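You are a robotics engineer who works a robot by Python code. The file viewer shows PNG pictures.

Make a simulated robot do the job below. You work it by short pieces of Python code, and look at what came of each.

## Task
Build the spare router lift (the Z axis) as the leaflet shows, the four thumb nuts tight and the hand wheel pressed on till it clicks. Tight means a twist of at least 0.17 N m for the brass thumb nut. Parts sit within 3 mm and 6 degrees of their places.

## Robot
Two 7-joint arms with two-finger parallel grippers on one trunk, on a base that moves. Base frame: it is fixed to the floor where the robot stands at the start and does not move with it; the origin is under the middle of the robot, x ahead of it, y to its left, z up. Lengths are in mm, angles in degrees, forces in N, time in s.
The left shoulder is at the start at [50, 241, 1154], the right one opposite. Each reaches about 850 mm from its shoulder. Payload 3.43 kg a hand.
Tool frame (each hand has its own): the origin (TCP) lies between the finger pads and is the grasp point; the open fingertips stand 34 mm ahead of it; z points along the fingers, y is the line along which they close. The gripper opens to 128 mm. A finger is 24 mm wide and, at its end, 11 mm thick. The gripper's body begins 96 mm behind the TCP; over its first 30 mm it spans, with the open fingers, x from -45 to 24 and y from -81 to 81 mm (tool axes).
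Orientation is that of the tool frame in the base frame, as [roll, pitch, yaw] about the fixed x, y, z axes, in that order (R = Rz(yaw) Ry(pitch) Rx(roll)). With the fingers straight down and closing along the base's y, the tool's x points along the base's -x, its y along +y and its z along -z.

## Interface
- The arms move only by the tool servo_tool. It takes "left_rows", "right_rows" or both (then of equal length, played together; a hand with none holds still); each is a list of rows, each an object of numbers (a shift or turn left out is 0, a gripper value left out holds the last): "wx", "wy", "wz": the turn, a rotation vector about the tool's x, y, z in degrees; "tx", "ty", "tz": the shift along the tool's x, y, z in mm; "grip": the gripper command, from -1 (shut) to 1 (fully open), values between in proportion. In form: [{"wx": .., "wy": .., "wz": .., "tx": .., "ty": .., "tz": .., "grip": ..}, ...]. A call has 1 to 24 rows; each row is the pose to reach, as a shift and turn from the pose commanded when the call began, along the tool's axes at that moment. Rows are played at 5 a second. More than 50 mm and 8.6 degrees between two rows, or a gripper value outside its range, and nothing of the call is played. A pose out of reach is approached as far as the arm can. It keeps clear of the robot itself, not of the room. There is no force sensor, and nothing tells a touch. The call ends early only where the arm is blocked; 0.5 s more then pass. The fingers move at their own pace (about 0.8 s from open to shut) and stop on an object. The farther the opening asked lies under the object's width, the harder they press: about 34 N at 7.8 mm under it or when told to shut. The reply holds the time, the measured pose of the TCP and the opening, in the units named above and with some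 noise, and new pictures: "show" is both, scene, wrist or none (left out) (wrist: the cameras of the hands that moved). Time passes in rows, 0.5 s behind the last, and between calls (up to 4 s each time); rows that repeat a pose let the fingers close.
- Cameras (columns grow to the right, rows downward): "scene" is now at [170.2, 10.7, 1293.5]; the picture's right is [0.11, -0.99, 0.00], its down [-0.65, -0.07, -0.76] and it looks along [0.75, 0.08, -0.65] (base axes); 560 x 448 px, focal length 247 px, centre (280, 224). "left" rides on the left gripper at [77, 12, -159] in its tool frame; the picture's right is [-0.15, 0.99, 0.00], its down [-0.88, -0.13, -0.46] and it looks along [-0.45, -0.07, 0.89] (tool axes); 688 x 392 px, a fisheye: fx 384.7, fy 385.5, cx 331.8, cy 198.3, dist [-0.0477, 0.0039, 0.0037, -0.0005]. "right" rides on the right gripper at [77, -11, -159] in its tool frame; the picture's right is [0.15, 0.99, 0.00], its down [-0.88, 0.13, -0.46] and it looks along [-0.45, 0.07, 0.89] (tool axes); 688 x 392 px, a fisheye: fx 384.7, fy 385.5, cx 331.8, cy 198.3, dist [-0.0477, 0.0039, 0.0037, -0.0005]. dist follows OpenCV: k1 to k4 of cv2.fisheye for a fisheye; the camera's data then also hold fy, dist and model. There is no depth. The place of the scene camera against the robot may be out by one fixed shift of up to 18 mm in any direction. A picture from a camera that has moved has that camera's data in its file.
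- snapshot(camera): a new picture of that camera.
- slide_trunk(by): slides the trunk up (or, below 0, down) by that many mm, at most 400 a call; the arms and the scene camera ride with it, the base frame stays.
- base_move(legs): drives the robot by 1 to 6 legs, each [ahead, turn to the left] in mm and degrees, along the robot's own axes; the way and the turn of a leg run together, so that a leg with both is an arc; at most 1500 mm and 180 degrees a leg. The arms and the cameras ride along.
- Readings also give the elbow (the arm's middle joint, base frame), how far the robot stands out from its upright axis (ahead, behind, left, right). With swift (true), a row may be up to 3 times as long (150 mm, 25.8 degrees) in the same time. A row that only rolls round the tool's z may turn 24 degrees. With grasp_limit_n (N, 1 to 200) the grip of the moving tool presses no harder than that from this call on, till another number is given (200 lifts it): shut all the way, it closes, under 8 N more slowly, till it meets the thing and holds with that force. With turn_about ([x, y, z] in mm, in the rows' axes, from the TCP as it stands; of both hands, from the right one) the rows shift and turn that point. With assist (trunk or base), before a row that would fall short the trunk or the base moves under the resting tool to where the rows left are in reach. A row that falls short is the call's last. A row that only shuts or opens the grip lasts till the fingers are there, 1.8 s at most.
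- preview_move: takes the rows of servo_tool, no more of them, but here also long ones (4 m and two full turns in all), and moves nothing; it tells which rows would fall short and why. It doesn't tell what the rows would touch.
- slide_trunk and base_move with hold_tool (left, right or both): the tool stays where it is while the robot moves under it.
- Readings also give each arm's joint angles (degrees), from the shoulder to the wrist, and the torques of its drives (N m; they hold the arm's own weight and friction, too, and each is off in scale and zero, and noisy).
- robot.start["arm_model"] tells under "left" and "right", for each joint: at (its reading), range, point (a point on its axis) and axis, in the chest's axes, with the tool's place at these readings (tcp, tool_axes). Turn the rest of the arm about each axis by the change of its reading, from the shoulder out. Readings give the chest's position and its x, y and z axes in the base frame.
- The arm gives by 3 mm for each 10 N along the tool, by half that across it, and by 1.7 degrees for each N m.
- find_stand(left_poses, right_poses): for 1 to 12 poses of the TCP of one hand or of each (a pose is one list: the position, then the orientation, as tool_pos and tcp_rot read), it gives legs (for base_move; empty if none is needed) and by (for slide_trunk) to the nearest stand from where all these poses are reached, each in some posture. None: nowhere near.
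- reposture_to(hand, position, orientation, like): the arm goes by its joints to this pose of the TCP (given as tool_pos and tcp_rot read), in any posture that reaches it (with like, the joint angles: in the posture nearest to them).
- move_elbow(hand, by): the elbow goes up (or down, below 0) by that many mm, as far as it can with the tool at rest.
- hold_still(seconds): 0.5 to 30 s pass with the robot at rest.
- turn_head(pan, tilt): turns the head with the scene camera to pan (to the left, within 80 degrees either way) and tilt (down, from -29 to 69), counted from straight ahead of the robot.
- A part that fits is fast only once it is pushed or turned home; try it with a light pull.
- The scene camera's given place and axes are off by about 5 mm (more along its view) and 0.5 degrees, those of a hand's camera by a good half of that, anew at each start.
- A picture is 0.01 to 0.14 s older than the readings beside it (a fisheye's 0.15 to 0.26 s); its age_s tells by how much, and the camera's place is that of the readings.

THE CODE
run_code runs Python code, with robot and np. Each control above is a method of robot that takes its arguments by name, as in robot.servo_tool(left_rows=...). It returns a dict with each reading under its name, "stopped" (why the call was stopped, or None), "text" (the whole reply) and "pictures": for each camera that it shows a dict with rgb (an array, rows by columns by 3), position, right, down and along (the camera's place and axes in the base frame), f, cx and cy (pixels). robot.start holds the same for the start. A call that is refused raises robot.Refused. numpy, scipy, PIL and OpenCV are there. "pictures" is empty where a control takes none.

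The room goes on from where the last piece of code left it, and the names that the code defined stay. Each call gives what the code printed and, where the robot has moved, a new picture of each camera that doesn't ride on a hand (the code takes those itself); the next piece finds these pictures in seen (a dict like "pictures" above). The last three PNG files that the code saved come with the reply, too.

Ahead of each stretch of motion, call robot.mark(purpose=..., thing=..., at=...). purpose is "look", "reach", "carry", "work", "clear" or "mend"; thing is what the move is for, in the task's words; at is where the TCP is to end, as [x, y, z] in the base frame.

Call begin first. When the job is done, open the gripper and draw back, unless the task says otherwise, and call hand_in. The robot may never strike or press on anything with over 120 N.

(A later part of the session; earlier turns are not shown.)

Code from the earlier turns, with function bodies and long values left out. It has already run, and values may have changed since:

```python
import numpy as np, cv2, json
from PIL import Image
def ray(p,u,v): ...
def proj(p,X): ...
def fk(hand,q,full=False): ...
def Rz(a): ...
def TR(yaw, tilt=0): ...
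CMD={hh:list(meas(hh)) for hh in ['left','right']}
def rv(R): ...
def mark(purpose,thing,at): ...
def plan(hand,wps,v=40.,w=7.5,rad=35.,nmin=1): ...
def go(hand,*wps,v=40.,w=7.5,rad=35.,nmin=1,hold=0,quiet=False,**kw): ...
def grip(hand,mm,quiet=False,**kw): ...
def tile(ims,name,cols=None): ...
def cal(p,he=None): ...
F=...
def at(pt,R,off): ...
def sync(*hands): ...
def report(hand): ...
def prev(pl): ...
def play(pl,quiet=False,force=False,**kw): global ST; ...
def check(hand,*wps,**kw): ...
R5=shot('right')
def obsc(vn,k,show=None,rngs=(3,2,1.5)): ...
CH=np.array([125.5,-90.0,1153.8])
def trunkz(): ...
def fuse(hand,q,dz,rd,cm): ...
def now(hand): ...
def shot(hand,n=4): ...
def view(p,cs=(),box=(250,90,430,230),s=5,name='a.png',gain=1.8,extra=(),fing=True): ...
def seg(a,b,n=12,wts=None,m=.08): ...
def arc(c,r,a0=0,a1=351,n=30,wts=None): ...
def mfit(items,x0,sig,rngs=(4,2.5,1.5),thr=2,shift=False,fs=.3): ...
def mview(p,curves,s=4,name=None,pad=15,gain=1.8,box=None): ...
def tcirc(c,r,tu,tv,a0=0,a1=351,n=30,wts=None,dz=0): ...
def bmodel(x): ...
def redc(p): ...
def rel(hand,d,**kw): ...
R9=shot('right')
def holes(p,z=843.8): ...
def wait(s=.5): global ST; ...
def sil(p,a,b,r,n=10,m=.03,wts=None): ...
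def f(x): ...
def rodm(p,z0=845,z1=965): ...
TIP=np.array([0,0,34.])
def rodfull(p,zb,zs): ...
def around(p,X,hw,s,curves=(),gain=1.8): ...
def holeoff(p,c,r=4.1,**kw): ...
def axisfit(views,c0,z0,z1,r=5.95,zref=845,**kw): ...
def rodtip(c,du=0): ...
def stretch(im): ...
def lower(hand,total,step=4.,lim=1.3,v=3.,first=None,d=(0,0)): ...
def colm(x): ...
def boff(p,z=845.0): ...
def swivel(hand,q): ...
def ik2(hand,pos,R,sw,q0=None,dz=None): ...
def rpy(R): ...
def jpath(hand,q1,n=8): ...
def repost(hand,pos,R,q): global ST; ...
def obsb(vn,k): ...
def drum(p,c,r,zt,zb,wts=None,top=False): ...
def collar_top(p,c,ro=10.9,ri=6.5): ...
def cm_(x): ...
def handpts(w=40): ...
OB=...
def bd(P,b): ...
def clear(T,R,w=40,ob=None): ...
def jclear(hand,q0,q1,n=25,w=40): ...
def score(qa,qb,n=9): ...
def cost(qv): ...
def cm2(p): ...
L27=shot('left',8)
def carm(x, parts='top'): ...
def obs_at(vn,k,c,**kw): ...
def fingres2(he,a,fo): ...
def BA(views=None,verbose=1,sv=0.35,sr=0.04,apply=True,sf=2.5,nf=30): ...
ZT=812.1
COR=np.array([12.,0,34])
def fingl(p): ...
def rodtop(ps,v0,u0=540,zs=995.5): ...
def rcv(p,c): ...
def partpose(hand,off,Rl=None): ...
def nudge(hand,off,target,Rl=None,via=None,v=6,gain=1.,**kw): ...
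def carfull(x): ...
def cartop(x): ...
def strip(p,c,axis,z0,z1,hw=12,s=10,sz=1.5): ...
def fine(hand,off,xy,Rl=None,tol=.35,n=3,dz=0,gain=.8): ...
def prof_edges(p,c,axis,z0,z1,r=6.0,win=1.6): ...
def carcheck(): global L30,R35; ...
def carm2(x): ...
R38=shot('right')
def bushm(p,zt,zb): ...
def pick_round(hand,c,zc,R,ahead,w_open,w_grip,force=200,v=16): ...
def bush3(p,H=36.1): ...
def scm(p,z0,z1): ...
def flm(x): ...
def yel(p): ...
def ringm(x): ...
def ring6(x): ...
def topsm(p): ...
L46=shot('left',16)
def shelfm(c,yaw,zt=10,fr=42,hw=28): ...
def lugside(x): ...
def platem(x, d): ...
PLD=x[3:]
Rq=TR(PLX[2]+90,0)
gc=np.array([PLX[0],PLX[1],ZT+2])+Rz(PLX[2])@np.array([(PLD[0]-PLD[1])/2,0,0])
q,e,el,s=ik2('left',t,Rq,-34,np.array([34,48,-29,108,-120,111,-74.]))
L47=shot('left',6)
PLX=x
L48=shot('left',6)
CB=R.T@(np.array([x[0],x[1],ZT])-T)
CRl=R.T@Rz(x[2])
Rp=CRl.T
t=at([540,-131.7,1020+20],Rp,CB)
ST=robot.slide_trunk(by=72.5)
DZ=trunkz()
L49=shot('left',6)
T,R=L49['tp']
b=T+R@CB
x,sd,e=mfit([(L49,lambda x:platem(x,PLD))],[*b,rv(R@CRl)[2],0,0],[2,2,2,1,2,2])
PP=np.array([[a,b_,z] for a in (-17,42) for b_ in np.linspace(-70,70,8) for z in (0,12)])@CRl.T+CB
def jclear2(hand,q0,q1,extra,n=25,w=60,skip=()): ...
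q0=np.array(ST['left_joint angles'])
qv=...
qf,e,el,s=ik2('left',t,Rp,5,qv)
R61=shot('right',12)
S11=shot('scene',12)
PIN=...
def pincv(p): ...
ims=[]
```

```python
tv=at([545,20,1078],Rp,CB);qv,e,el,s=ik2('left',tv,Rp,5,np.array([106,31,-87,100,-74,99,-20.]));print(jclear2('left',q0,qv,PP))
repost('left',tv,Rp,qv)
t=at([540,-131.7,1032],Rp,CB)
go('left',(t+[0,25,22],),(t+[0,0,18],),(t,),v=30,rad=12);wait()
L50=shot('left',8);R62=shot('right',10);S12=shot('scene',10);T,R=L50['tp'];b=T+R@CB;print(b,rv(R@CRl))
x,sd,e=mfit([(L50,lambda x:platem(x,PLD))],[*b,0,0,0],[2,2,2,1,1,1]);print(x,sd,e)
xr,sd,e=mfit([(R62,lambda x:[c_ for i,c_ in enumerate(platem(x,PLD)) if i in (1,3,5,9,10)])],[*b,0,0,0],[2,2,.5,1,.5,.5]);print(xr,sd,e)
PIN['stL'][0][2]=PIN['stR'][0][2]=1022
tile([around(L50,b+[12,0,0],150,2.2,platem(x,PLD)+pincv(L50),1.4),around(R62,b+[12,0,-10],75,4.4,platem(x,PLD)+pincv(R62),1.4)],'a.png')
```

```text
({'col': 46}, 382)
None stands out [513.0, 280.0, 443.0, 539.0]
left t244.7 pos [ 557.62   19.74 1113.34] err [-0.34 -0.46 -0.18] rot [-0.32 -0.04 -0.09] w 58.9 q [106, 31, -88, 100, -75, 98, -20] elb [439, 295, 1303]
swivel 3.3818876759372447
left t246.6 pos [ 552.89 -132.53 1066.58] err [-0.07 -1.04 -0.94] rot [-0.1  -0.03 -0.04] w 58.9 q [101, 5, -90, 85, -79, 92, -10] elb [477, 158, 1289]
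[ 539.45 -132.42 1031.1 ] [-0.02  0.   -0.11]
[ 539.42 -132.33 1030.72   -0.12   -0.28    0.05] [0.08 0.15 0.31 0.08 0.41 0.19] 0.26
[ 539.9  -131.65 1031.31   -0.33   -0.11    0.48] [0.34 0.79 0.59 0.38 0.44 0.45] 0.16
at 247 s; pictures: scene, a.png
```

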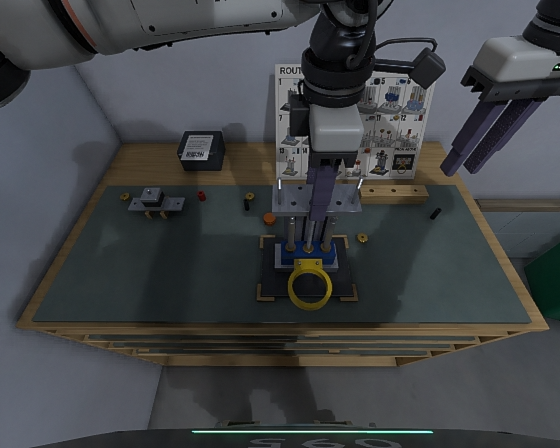

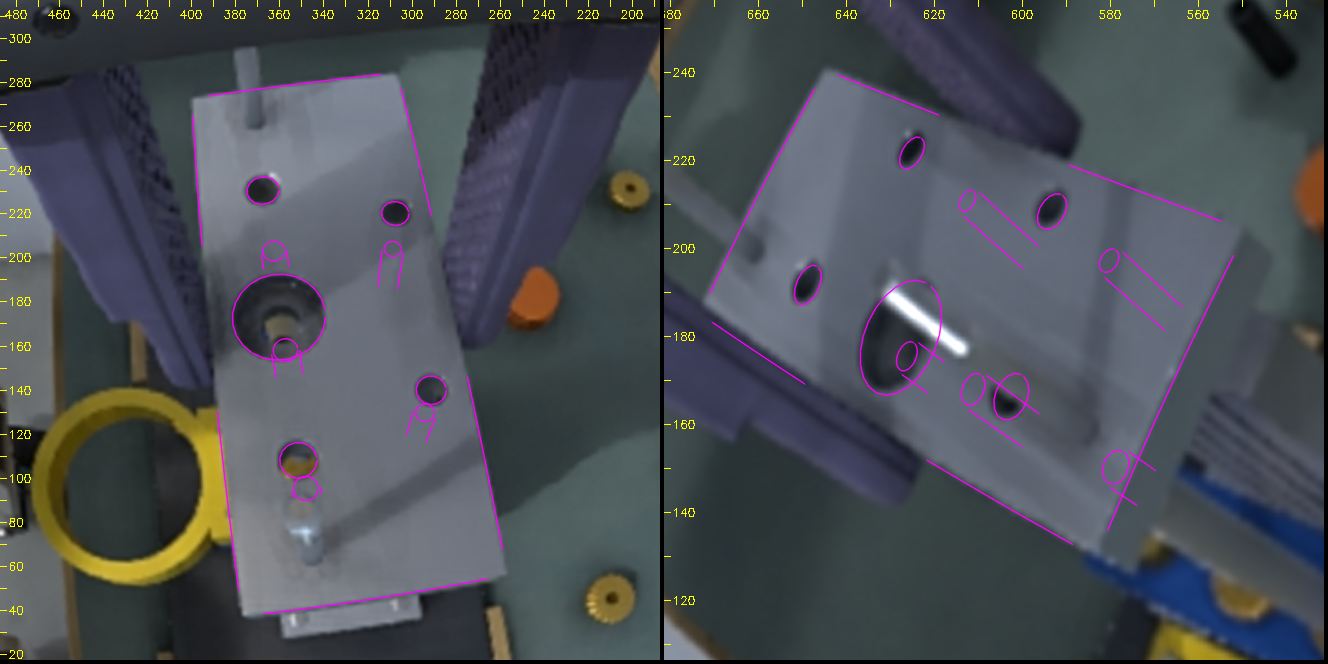

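```python
def descend(hand,off,xy,zs,Rl=None,v=4,lim=1.8,gain=.6):
    """lower the held point through heights zs, steering to xy; stops where the hand lags"""
    e0=now(hand)[0][2]-CMD[hand][0][2]
    for z in zs:
        c,r_=partpose(hand,off,Rl);d=np.clip(np.array(xy,float)-c[:2],-1.5,1.5)*gain;d[np.abs(d)<.15]=0;p0=CMD[hand][0].copy();dz=z-c[2]
        go(hand,(p0+[d[0],d[1],dz*.4],),(p0+[d[0],d[1],dz],),v=v,rad=1,quiet=True)
        c,r_=partpose(hand,off,Rl);e=now(hand)[0]-CMD[hand][0];print('to',z,'part',c,'rot',r_,'err',e)
        if c[2]-z>lim: return False
    return True
print(descend('left',CB,[540.0,-131.7],[1018,1012,1003,997],CRl))
wait();L51=shot('left',8);R63=shot('right',10);T,R=L51['tp'];b=T+R@CB
x,sd,e=mfit([(L51,lambda x:platem(x,PLD))],[*b,0,0,0],[2,2,4,1,3,3],rngs=(5,3,1.5));print(b,x,sd,e)
tile([around(L51,b+[12,0,0],150,2.2,platem(x,PLD),1.4),around(R63,b+[12,0,0],75,4.4,platem(x,PLD),1.4)],'a.png')
```

```text
to 1018 part [ 540.61 -131.44 1018.7 ] rot [ 0.02  0.   -0.05] err [ 0.28 -0.2  -0.2 ]
to 1012 part [ 540.02 -132.44 1012.06] rot [-0.1  -0.04 -0.14] err [ 0.04 -0.99 -0.13]
to 1003 part [ 540.36 -131.3  1002.49] rot [-0.03  0.01 -0.14] err [ 0.4  -0.34 -0.65]
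to 997 part [ 540.32 -130.39  997.38] rot [ 0.02 -0.01 -0.09] err [ 0.56  0.8  -0.27]
True
[ 540.32 -130.39  997.36] [ 540.22 -130.39  997.17   -0.07    0.34    0.13] [0.09 0.18 0.36 0.08 0.46 0.2 ] 0.3
at 252 s; pictures: scene, a.png
```

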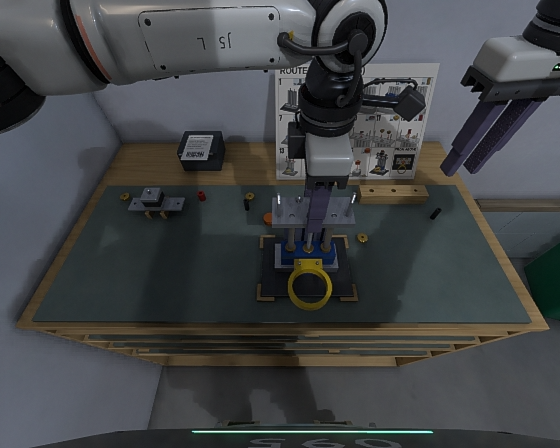

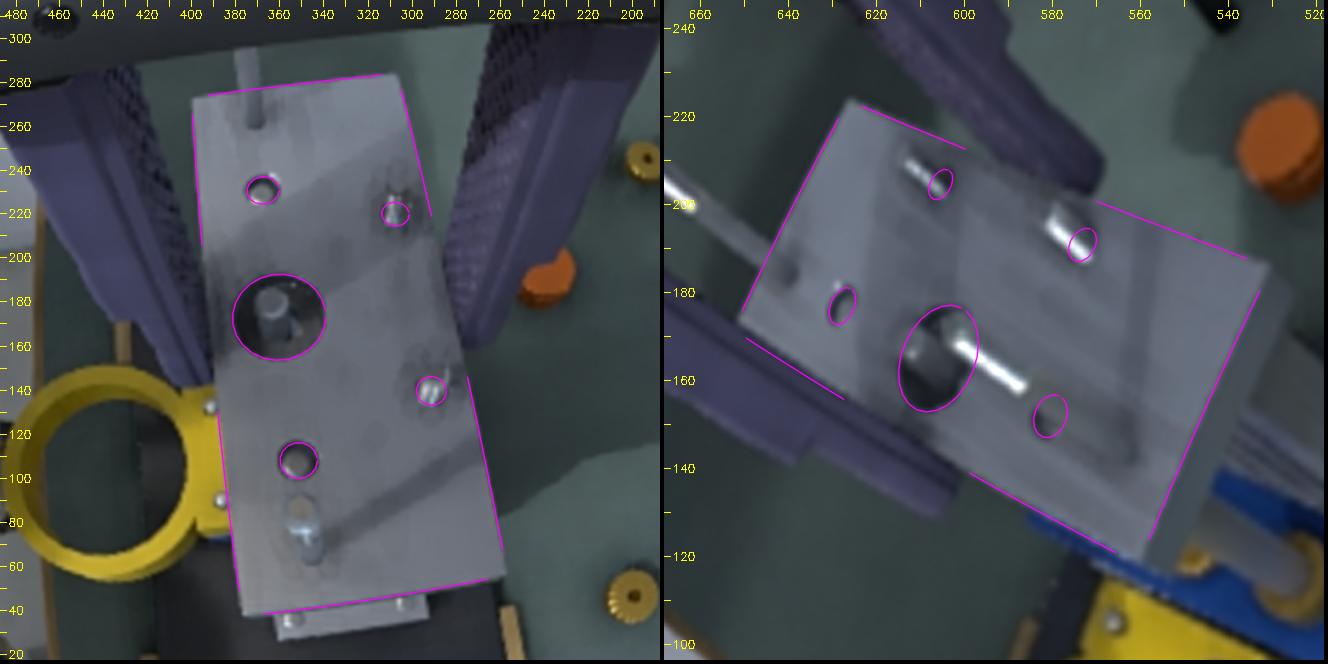

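```python
print(lower('left',5.5,step=2,first=3.5,v=2,d=(-.2,-.7),lim=1.0));print(partpose('left',CB,CRl))
p0=CMD['left'][0].copy();Rr=CMD['left'][1];e=now('left')[0]-p0
mark('clear','top plate',[630,95,1130])
play({'left':[(p0+[0,0,max(e[2]-.3,0)],Rr,76.)]*3},quiet=True)
p0=CMD['left'][0].copy()
go('left',(p0+[0,0,55],),(p0+[0,25,85],),([600,50,1135],TR(25,0),50),([630,95,1135],TR(-8,0),34),rad=25);wait();print(ST['stands out'])
L52=shot('left',8);R64=shot('right',10);S13=shot('scene',10)
x,sd,e=mfit([(p,lambda x:[c_ for i,c_ in enumerate(platem(x,PLD)) if i>=4]) for p in (L52,R64,S13)],[540,-131.5,995.3,0,0,0],[2,2,2,1,1,1],shift=.3,rngs=(3,2,1.5));print(x,sd,e);PL=x
tile([around(p,[552,-131.5,1010],hw,s,platem(x,PLD)[4:],1.4) for p,hw,s in ((L52,70,3.3),(R64,70,3.3),(S13,52,4.4))],'a.png')
```

```text
down 3.5 z 1031.2 err [-0.19 -0.51  1.58] rot [ 0.04  0.06 -0.08]
True
(array([ 539.33, -132.38,  995.74]), array([ 0.04,  0.06, -0.08]))
left t258.1 pos [ 629.89   94.18 1134.65] err [-0.11 -0.82 -0.35] rot [-0.2   0.08 -0.06] w 34.0 q [104, 34, -84, 84, -80, 104, -136] elb [434, 309, 1293]
[552.0, 280.0, 465.0, 540.0]
[ 539.29 -132.33  996.15   -0.14   -0.07   -0.01] [0.23 0.21 0.24 0.09 0.31 0.1 ] 0.14
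at 259 s; pictures: scene, a.png
```

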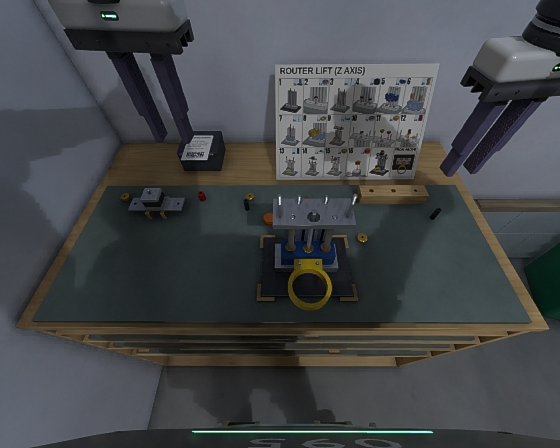

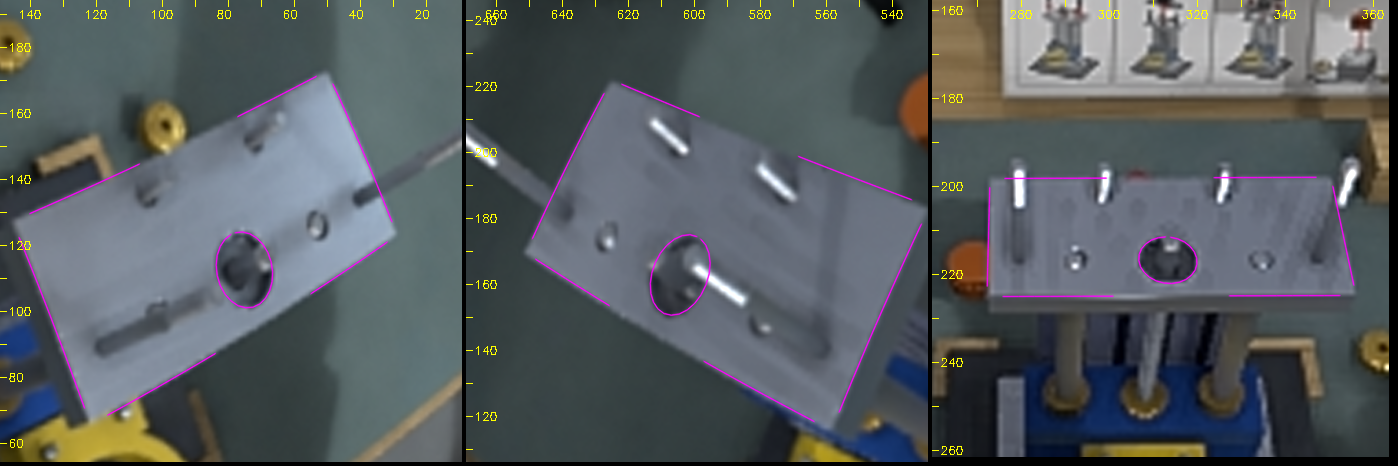

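```python
OB={'wall':([-500,490,0],[1500,600,2500]),'frame':([520,-203,810],[583,-61,1009]),'ring2':([420,-175,810],[522,-88,897]),'lsR':([535,-197,1008],[544,-188,1061]),'lsL':([535,-77,1008],[544,-68,1061]),'st':([534,-160,1008],[577,-104,1023]),
    'motor':([685,180,810],[740,335,897]),'stand':([725,-473,810],[775,-292,847]),'leaf':([828,-482,810],[1000,-60,900]),'leaf2':([880,-482,900],[1000,-60,1070]),'box':([825,120,810],[930,250,900])}
def pathclear(hand,ps,extra=None,sw=None,skip=()):
    q=np.array(ST[hand+'_joint angles']);sw=swivel(hand,q) if sw is None else sw;m={};ev=-1e9;c=CH+[0,0,DZ]
    for p_,R_,g_ in ps:
        q,e,el,s=ik2(hand,p_,R_,sw,q);P=fk(hand,q,True)[2]+c;ev=max(ev,P[3][1])
        X=handpts(g_) if extra is None else np.r_[handpts(g_),extra];X=X@R_.T+p_
        A=np.r_[np.linspace(P[3],P[5],12),np.linspace(P[5],P[5]+R_[:,2]*80,4)]
        for k,bx in OB.items():
            if k not in skip: m[k]=min(m.get(k,1e9),bd(X,bx));m[k+'/arm']=min(m.get(k+'/arm',1e9),bd(A,bx)-60)
    print({k:round(v_) for k,v_ in m.items() if v_<45},'elbow v max',round(ev),'q end',np.round(q).astype(int).tolist());return min(m.values())
DZ=trunkz();b2=np.array(F['b2'][:3]);Rb=TR(15,10);fw=Rz(15)@np.array([1,0,0.])
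t=at(np.array([b2[0],b2[1],ZT+2.5])-6*fw,Rb,COR)
ps=plan('right',[([705,-270,1050],TR(12,6),36),(t+[0,-25,90],Rb),(t+[0,0,50],),(t+[0,0,28],)],rad=30)
m=pathclear('right',ps+[(t,Rb,34)]);print(prev({'right':ps+[(t,Rb,34)]}))
```

```text
{'frame': 26, 'lsR/arm': 37, 'st': 31} elbow v max -341 q end [81, 5, -106, 49, -90, 63, -149]
every row is in reach
at 259 s; pictures: scene
```

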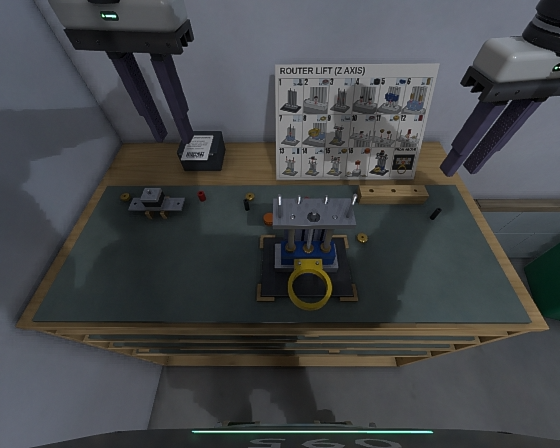

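```python
def handpts(w=40):
    P=[]
    for sg in (1,-1):
        for z,th in ((34,11),(10,12),(-12,25),(-50,25),(-96,25)):
            for x in (-12,12): P+=[[x,sg*w/2,z],[x,sg*(w/2+th),z]]
    for z in (-96,-126,-160):
        for x in (-45,24):
            for y in np.linspace(-90,90,7): P.append([x,y,z])
    P+=[[a,b_,c] for a,c in ((58,-170),(98,-148),(116,-186),(78,-206)) for b_ in (-38,0,38)]
    return np.array(P,float)
Rb=TR(15,6);t=at(np.array([b2[0],b2[1],ZT+2.5])-8*fw,Rb,COR)
ps=plan('right',[([705,-275,1050],TR(12,4),36),(t+[0,-25,90],Rb),(t+[0,0,50],),(t+[0,0,28],)],rad=30)
m=pathclear('right',ps+[(t,Rb,34)]);assert m>18 and 'every' in prev({'right':ps+[(t,Rb,34)]})
mark('reach','second ball bearing',t);play({'right':ps});wait()
R65=shot('right')
x,sd,e=mfit([(redc(R65),lambda x:bmodel([x[0],x[1],ZT+7,0,0,x[2],x[3]]))],[*b2[:2],9.2,6],[3,3,.5,.5],rngs=(3,2,1.5));print(x,e)
tile([around(R65,b2,60,3,[arc([x[0],x[1],ZT+7],9.2)],1.6)],'a.png')
```

```text
{'frame': 23, 'lsR/arm': 36, 'st': 24} elbow v max -317 q end [81, 1, -106, 39, -86, 67, -156]
right t261.4 pos [ 739.88 -148.76  875.6 ] err [-1.53 -0.56 -2.06] rot [-0.02  0.    0.04] w 35.8 q [86, 2, -112, 44, -80, 66, -154] elb [485, -326, 1197]
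[ 741.68 -147.69    9.24    5.98] 0.08
at 262 s; pictures: scene, a.png
```

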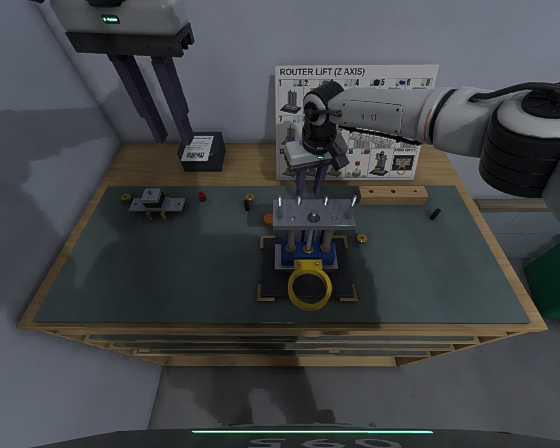

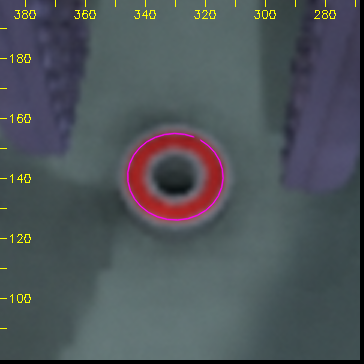

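```python
pick_round('right',x[:2],ZT+.8,Rb,6,30,0,force=15,v=12);wait()
R66=shot('right');T,R=R66['tp'];print('corner',T+R@COR)
x,sd,e=mfit([(redc(R66),lambda x:bmodel([x[0],x[1],ZT+7,0,0,x[2],x[3]]))],[*x[:2],9.2,6],[3,3,.5,.5],rngs=(3,2,1.5));print(x,e)
CB=R.T@(np.array([x[0],x[1],ZT])-T);Rp=TR(0,6);print(CB)
t=at([539.5,-132,1029],Rp,CB);p0=CMD['right'][0].copy()
ps=plan('right',[(p0+[0,0,60],),(p0+[-4,0,200],TR(10,6)),([640,-138,1100],TR(4,6)),(t+[12,0,24],Rp),(t+[0,0,16],),(t,)],rad=25)
m=pathclear('right',ps);assert m>3
mark('carry','second ball bearing',t);play({'right':ps});wait()
R67=shot('right',8);L53=shot('left',10);T,R=R67['tp'];b=T+R@CB;print(b)
x,sd,e=mfit([(redc(R67),bmodel)],[b[0],b[1],b[2]+7,0,0,9.2,6],[3,3,.01,10,10,.5,.5],rngs=(2.5,1.5,1.5));print(x,e)
def plcv(x): return [c_ for i,c_ in enumerate(platem(x,PLD)) if i>=5]
xp,sd,e=mfit([(R67,lambda x:plcv([x[0],x[1],995.8,x[2],0,0]))],[539.3,-132.3,0],[2,2,1],rngs=(3,2,1.5));print('plate',xp,sd,e)
tile([around(R67,[545,-132,1015],130,2.4,plcv([xp[0],xp[1],995.8,xp[2],0,0])+[arc([xp[0],xp[1],1017.5],3.5),arc([xp[0],xp[1],1007.8],11.3)],1.6),around(R64,[540,-132,1010],20,9,[arc([539.3,-132.3,1017.5],3.5),arc([539.3,-132.3,1007.8],11.3)],1.6),around(S13,[540,-132,1010],14,12,[arc([539.3,-132.3,1017.5],3.5),arc([539.3,-132.3,1007.8],11.3)],1.6)],'a.png')
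```

```text
right t264.4 pos [ 743.75 -147.03  848.77] err [-1.43 -0.69 -0.67] rot [-0.   -0.03 -0.02] w 20.3 q [82, -1, -112, 37, -80, 65, -157] elb [481, -309, 1177]
corner [ 736.2 -149.2  814.4]
[ 741.31 -147.48    9.23    6.02] 0.08
[ 6.89  0.35 36.86]
{'frame': 22, 'lsR': 35, 'lsR/arm': 43, 'lsL': 35, 'st': 8} elbow v max -311 q end [112, 21, -101, 105, -77, 81, -98]
right t267.9 pos [ 541.21 -134.17 1065.89] err [-1.29 -1.82 -0.49] rot [-0.13 -0.03  0.18] w 20.6 q [118, 20, -108, 106, -72, 75, -100] elb [440, -419, 1363]
[ 538.17 -134.26 1028.54]
[ 538.18 -134.21 1035.54    0.15   -0.77    9.21    6.02] 0.09
plate [ 539.51 -132.24   -0.15] [0.09 0.11 0.11] 0.25
at 268 s; pictures: scene, a.png
```

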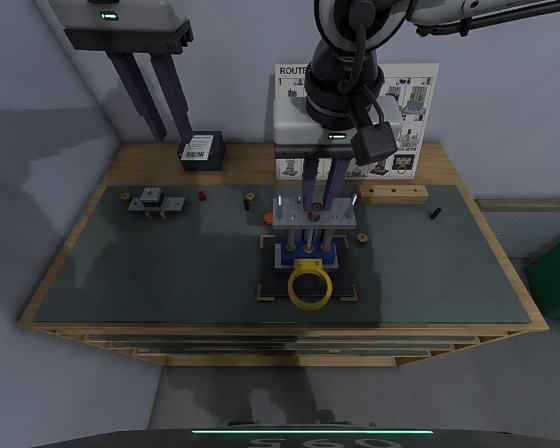

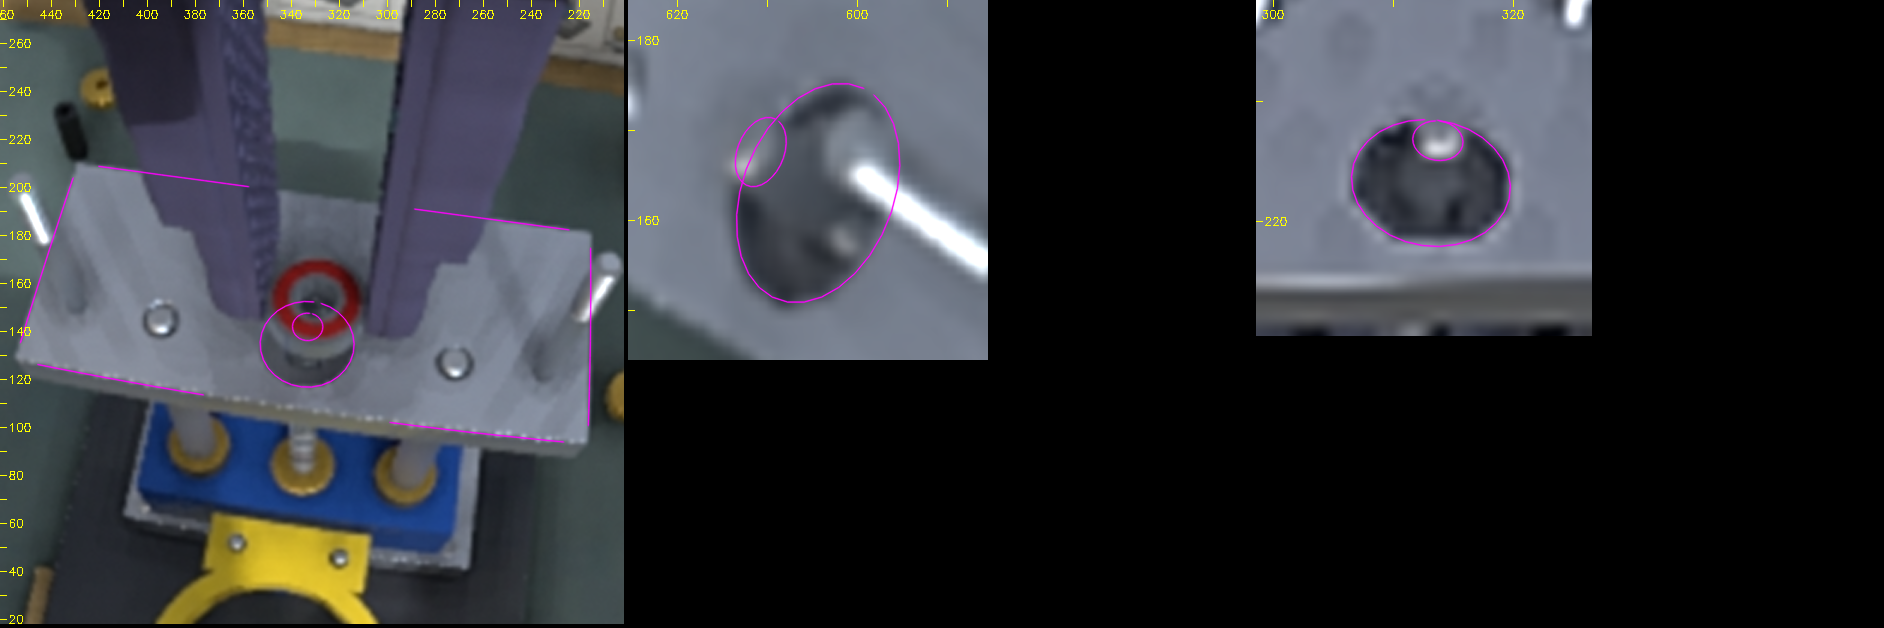

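```python
p0=CMD['right'][0].copy()
go('right',(p0+[1.1,2.0,-3],),(p0+[1.1,2.0,-8],),v=4,rad=1,quiet=True);print(partpose('right',CB))
print(descend('right',CB,[539.5,-132.1],[1013,1006.3],v=3,lim=1.5))
wait();R68=shot('right',8);T,R=R68['tp'];b=T+R@CB
x,sd,e=mfit([(redc(R68),bmodel)],[b[0],b[1],b[2]+7,0,0,9.2,6],[3,3,.01,10,10,.5,.5],rngs=(2.5,1.5,1.5));print(b,x,e)
xp,sd,e=mfit([(R68,lambda x:plcv([x[0],x[1],995.8,x[2],0,0]))],[539.3,-132.3,0],[2,2,1],rngs=(3,2,1.5));print('plate',xp,sd,e)
tile([around(R68,b,45,6,[],1.8)],'a.png')
```

```text
(array([ 540.12, -130.94, 1019.71]), None)
to 1013 part [ 539.36 -131.81 1013.89] rot None err [-0.9  -1.01 -0.39]
to 1006.3 part [ 539.41 -131.9  1006.75] rot None err [-0.82 -0.9   0.05]
True
[ 539.87 -131.86 1006.91] [ 539.9  -131.82 1013.91   -0.35   -1.12    9.19    6.01] 0.11
plate [ 539.33 -132.11   -0.29] [0.07 0.1  0.09] 0.16
at 273 s; pictures: scene, a.png
```

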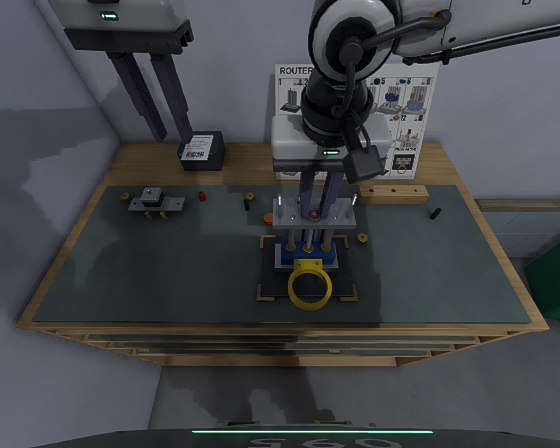

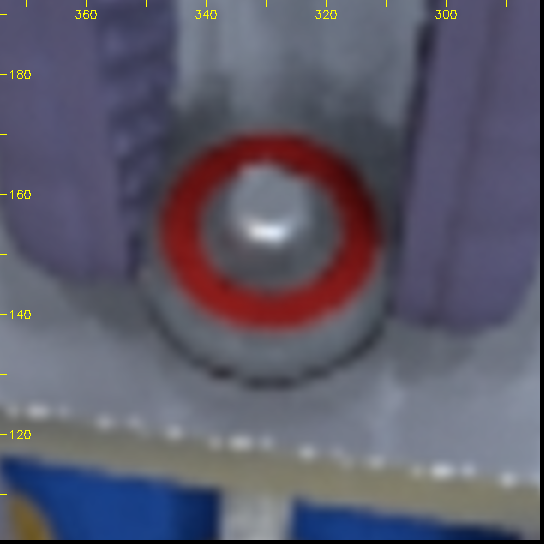

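```python
p0=CMD['right'][0].copy()
mark('clear','second ball bearing',p0+[0,0,16])
grip('right',28,quiet=True,grasp_limit_n=200)
go('right',(p0+[0,0,16],),v=10);wait()
R69=shot('right',8);L54=shot('left',10);S14=shot('scene',10)
x,sd,e=mfit([(redc(p),lambda x:bmodel([*x[:5],9.2,6])[:k]) for p,k in ((R69,2),(L54,1))],[539.4,-132.1,1010,0,0],[2,2,5,5,5],rngs=(4,2.5,1.5),shift=.25);print(x,sd,e)
q=cal(R9);T,R=R9['tp']
for uv in [(283,170),(266,166),(380,186),(395,182)]:
    d=R.T@ray(q,*uv);o=R.T@(q['position']-T);print('finger step',o+d*(12.8-o[0])/d[0],R9['w']/2)
tile([around(R69,[539.4,-132,1010],45,5,[],1.8),around(L54,[539.4,-132,1010],25,9,[],1.6),around(R5,[612.2,-277.7,820],25,9,[],2),around(R38,[612.2,-277.7,820],35,6.4,[],2)],'a.png',4)
```

```text
right t274.8 pos [ 542.65 -131.66 1060.4 ] err [-0.59 -0.44  0.33] rot [-0.18 -0.08  0.25] w 28.5 q [117, 19, -108, 105, -73, 75, -100] elb [444, -416, 1361]
[ 539.67 -131.5  1009.7    -2.92    0.28] [0.42 0.18 0.98 2.02 2.45] 0.1
finger step [ 12.8  -19.22 -13.18] 10.05
finger step [ 12.8  -26.46 -11.28] 10.05
finger step [ 12.8   19.94 -16.4 ] 10.05
finger step [ 12.8   27.12 -10.26] 10.05
at 275 s; pictures: scene, a.png
```

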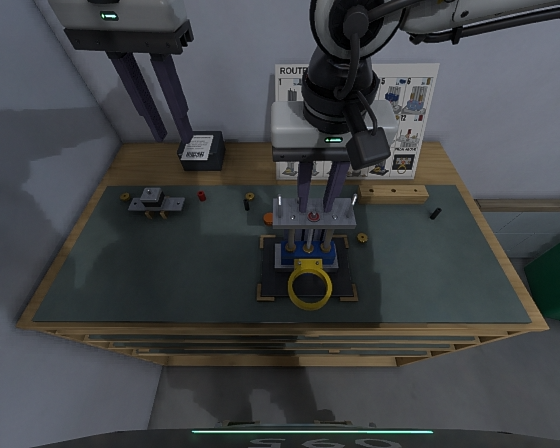

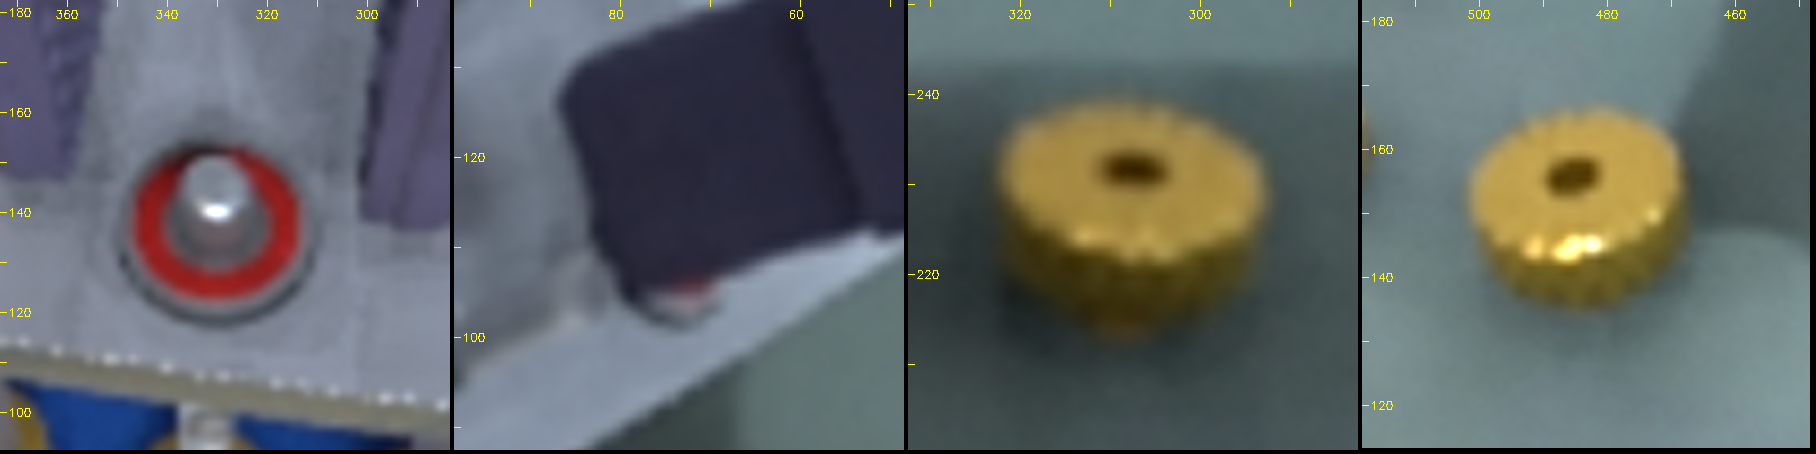

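```python
S60=shot('scene');L60=shot('left');R60=shot('right')
Image.fromarray(S60['rgb'].astype(np.uint8)).resize((1120,896),Image.LANCZOS).save('a.png')
Image.fromarray(L60['rgb'].astype(np.uint8)[::-1,::-1]).resize((1376,784),Image.LANCZOS).save('b.png')
Image.fromarray(R60['rgb'].astype(np.uint8)[::-1,::-1]).resize((1376,784),Image.LANCZOS).save('c.png')
```

```text
at 275 s; pictures: a.png, b.png, c.png
```

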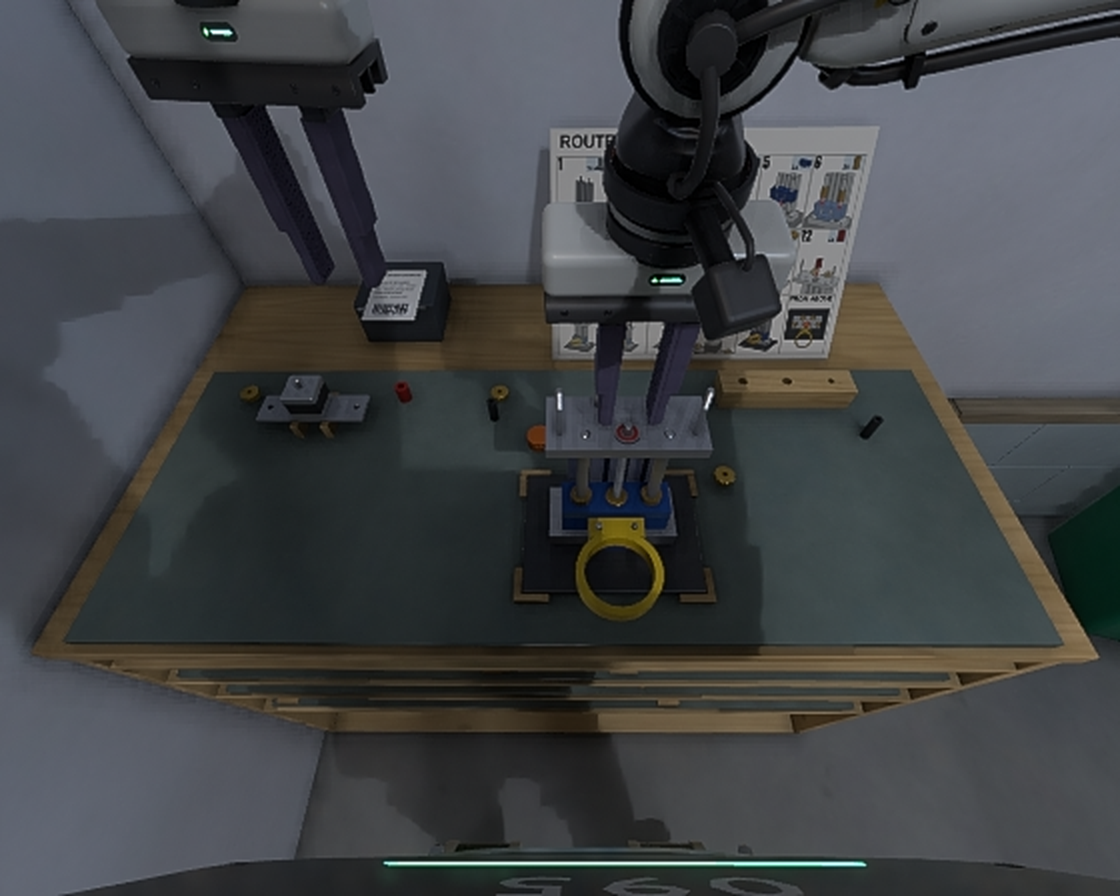

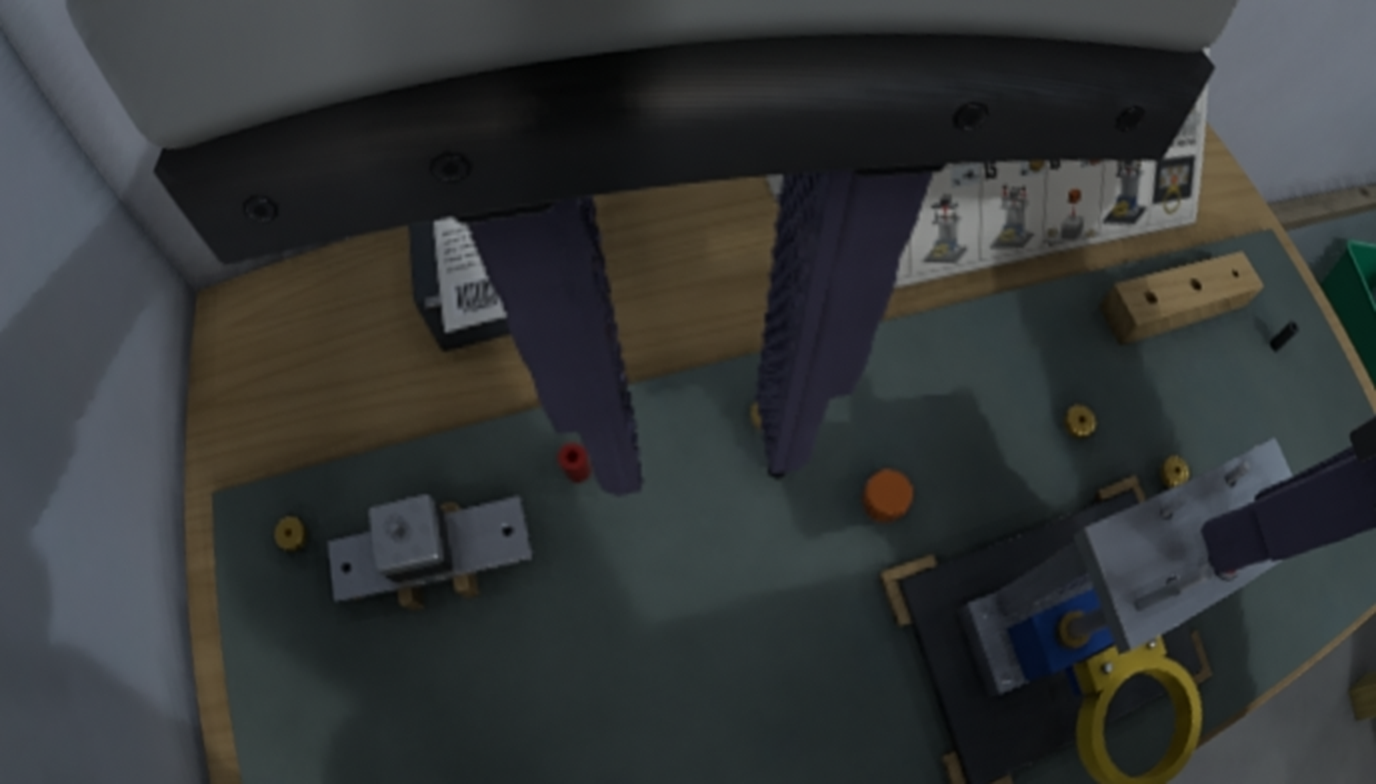

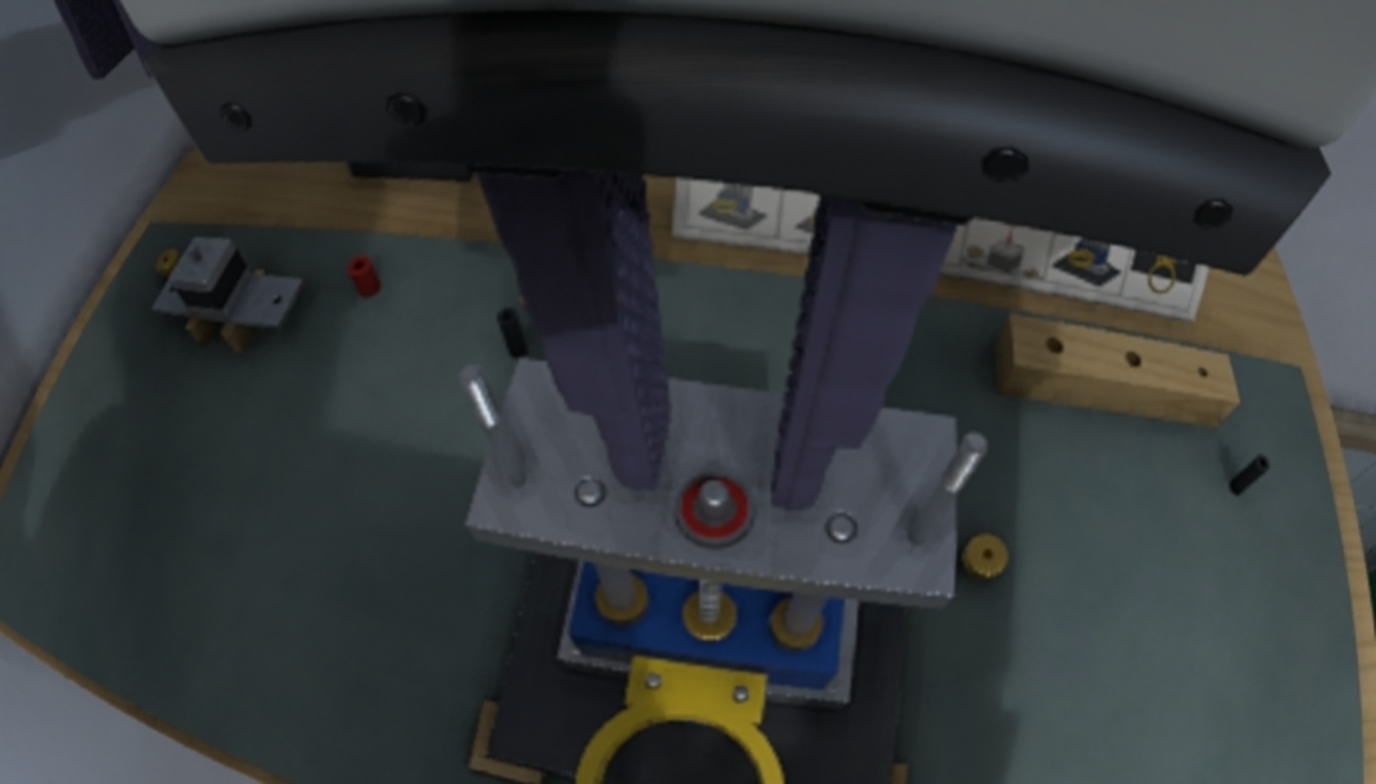

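```python
ims=[]
allp={k:v for k,v in globals().items() if isinstance(v,dict) and 'rgb' in v and k[0] in 'LRS' and k[1:].rstrip('_b').isdigit() and 'T' in v}
res=[]
for k,p_ in allp.items():
    try: q_=cal(p_)
    except Exception as e: continue
    for nn in ('n1','n2','n3','n4'):
        X=F[nn][:3];uv=proj(q_,X);d=X-q_['position']
        if 15<uv[0]<673 and 15<uv[1]<377 and d@q_['along']>0:
            res.append((round(np.linalg.norm(d)),k,nn,round(np.degrees(np.arcsin(-d[2]/np.linalg.norm(d))))))
res.sort();print(res[:60])
sel=res[:12]+sorted([r for r in res if r[0]<450],key=lambda r:r[3])[:12]
for d_,k,nn,el in sel:
    im=around(allp[k],F[nn][:3]-[0,0,6],9000/d_,d_/70,gain=2.2);cv2.putText(im,'%s %s %d'%(k,nn,el),(30,245),0,.5,(255,255,255),1);ims.append(im)
tile(ims,'a.png',6)
```

```text
[(238, 'L41', 'n3', 59), (257, 'R39', 'n1', 33), (270, 'L40', 'n3', 63), (271, 'R66', 'n3', 39), (276, 'R38', 'n1', 38), (291, 'R65', 'n3', 42), (295, 'R6', 'n1', 26), (295, 'R7', 'n1', 26), (298, 'R10', 'n1', 33), (299, 'R9', 'n1', 34), (304, 'R8', 'n1', 35), (307, 'R11', 'n1', 35), (307, 'R12', 'n1', 35), (311, 'L18', 'n1', 26), (317, 'R36', 'n1', 33), (322, 'R5', 'n1', 33), (323, 'R48', 'n1', 41), (326, 'R10', 'n2', 30), (327, 'R9', 'n2', 30), (329, 'R14', 'n2', 69), (332, 'R8', 'n2', 31), (334, 'R11', 'n2', 32), (334, 'R12', 'n2', 32), (336, 'R39', 'n2', 25), (344, 'L26', 'n1', 29), (347, 'R36', 'n2', 30), (349, 'L18', 'n2', 23), (351, 'R42', 'n1', 36), (351, 'R43', 'n1', 36), (352, 'R38', 'n2', 29), (353, 'L13', 'n4', 20), (355, 'L13', 'n3', 20), (358, 'R48', 'n2', 36), (361, 'R6', 'n2', 21), (361, 'R7', 'n2', 21), (362, 'L26', 'n2', 27), (371, 'R20', 'n1', 62), (371, 'R42', 'n2', 34), (371, 'R43', 'n2', 34), (372, 'R49', 'n1', 42), (375, 'R13', 'n2', 71), (376, 'L47', 'n3',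 43), (376, 'L49', 'n3', 43), (380, 'R4', 'n1', 47), (383, 'L12', 'n3', 27), (383, 'L12', 'n4', 27), (383, 'L17', 'n1', 43), (384, 'R37', 'n1', 38), (384, 'R5', 'n2', 27), (389, 'L21', 'n4', 20), (389, 'R20', 'n2', 57), (394, 'L51', 'n2', 70), (394, 'R19', 'n1', 63), (395, 'L15', 'n1', 48), (395, 'R18', 'n2', 63), (396, 'R17', 'n1', 55), (397, 'L16', 'n1', 49), (397, 'R47', 'n1', 52), (398, 'R54', 'n1', 60), (399, 'L25', 'n1', 42)]
Traceback (most recent call last):
  File "code137", line 14, in <module>
    im=around(allp[k],F[nn][:3]-[0,0,6],9000/d_,d_/70,gain=2.2);cv2.putText(im,'%s %s %d'%(k,nn,el),(30,245),0,.5,(255,255,255),1);ims.append(im)
                      ~~~~~~~~~^~~~~~~~
TypeError: unsupported operand type(s) for -: 'list' and 'list'
at 275 s; pictures: none, as the robot has not moved
```

```python
ims=[]
for d_,k,nn,el in sel:
    im=around(allp[k],np.array(F[nn][:3])-[0,0,6],9000/d_,d_/70,gain=2.2);cv2.putText(im,'%s %s %d'%(k,nn,el),(30,245),0,.5,(255,255,255),1);ims.append(im)
tile(ims,'a.png',6)
```

```text
at 275 s; pictures: a.png
```

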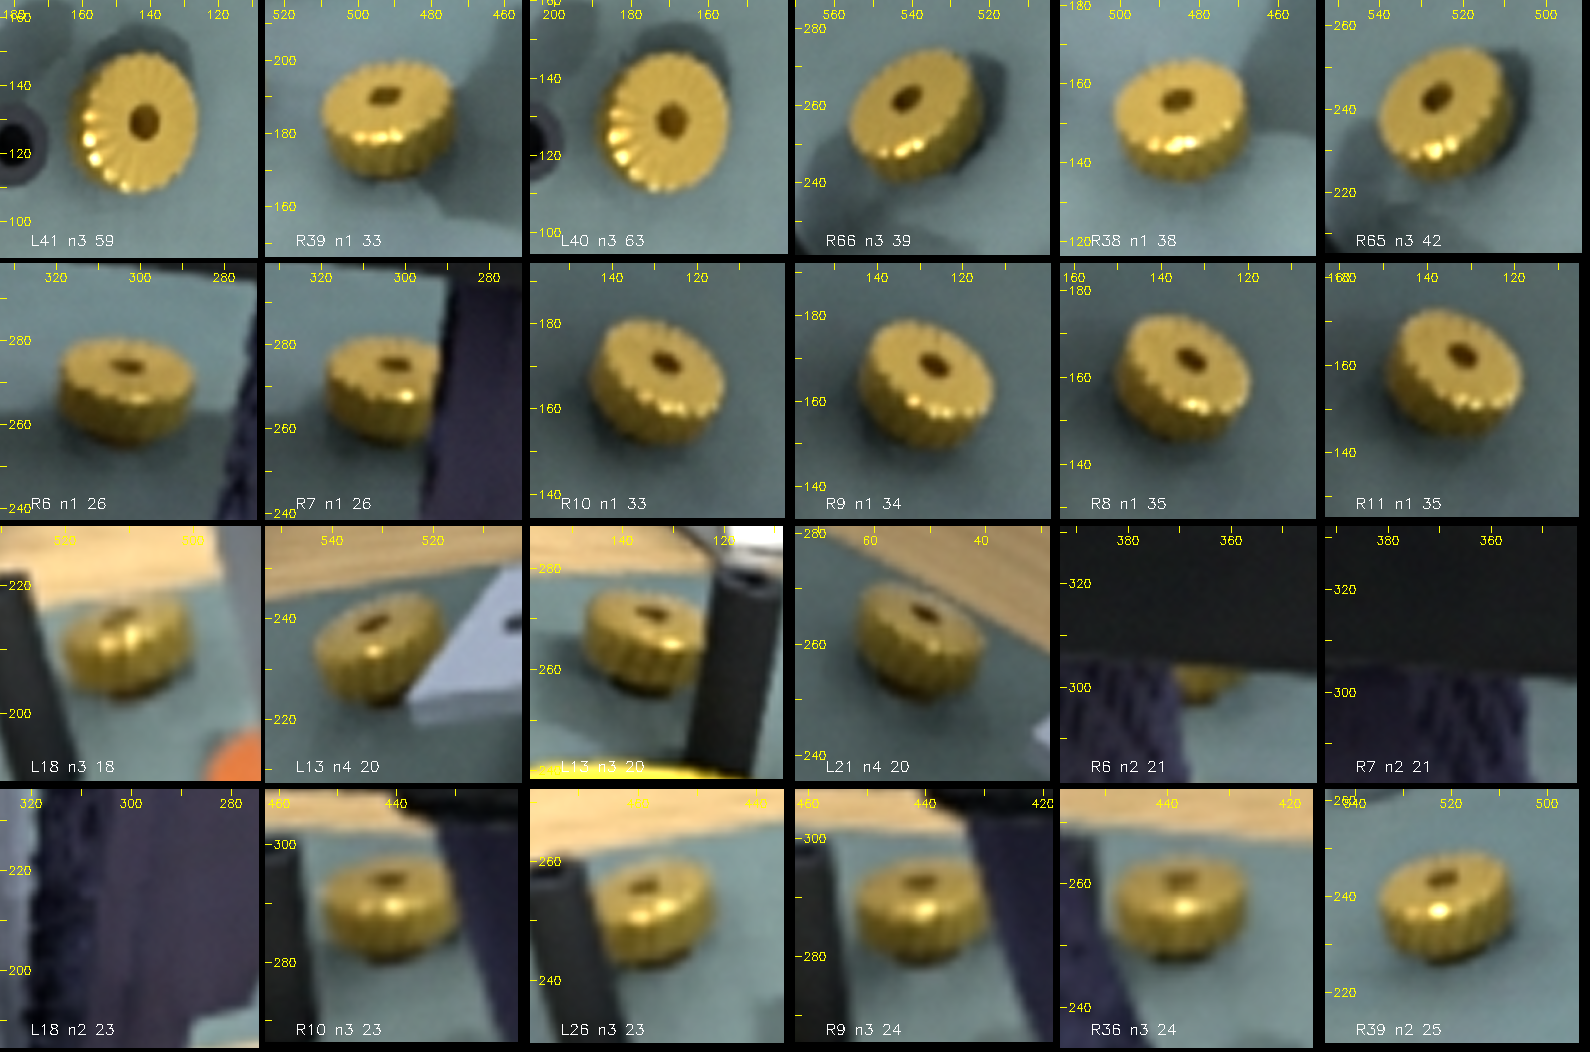

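```python
def nutm(p_):
    return lambda x: drum(p_,x[:2],x[3],x[2],x[2]-x[4])+[arc([x[0],x[1],x[2]],x[5],0,340,14)]
for nn,ks in (('n1',['R39','R38','R6','R10','R9','R8','R36','R5','R48','R20','R4','L18','L26']),('n2',['R10','R14','R39','R36','R38','R48','R13','R20','L51','R18']),('n3',['L41','L40','R66','R65','R9','R36','L47','L12']),('n4',['L13','L12','L21','L52','L39','L27','L20','L4'])):
    ps=[allp[k] for k in ks]
    ps=[(k,p_) for k,p_ in zip(ks,ps) if (lambda uv:15<uv[0]<673 and 15<uv[1]<377)(proj(cal(p_),np.array(F[nn][:3])))]
    x,sd,r=mfit([(p_,nutm(p_)) for k,p_ in ps],[F[nn][0],F[nn][1],826.1,12,10,2.6],[2,2,1,2,3,1],shift=.5)
    print(nn,x,sd,r)
    ims=[around(p_,x[:3]-[0,0,5],22,6,nutm(p_)(x),gain=2) for k,p_ in ps]
    if nn in('n1','n2'): tile(ims,'a.png' if nn=='n1' else 'b.png',5)
    F[nn+'f']=x
```

```text
n1 [ 612.45 -277.42  825.77   11.83    8.37    2.9 ] [0.3  0.14 0.27 0.05 0.11 0.05] 0.17
n2 [ 677.63 -212.01  825.81   11.74    8.02    2.95] [0.26 0.18 0.28 0.07 0.19 0.07] 0.25
n3 [751.12  12.58 825.88  11.86   8.68   3.1 ] [0.26 0.18 0.3  0.06 0.21 0.06] 0.23
n4 [753.05 367.26 826.18  11.57   7.57   2.96] [0.34 0.31 0.37 0.1  0.27 0.12] 0.29
at 275 s; pictures: a.png, b.png
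```

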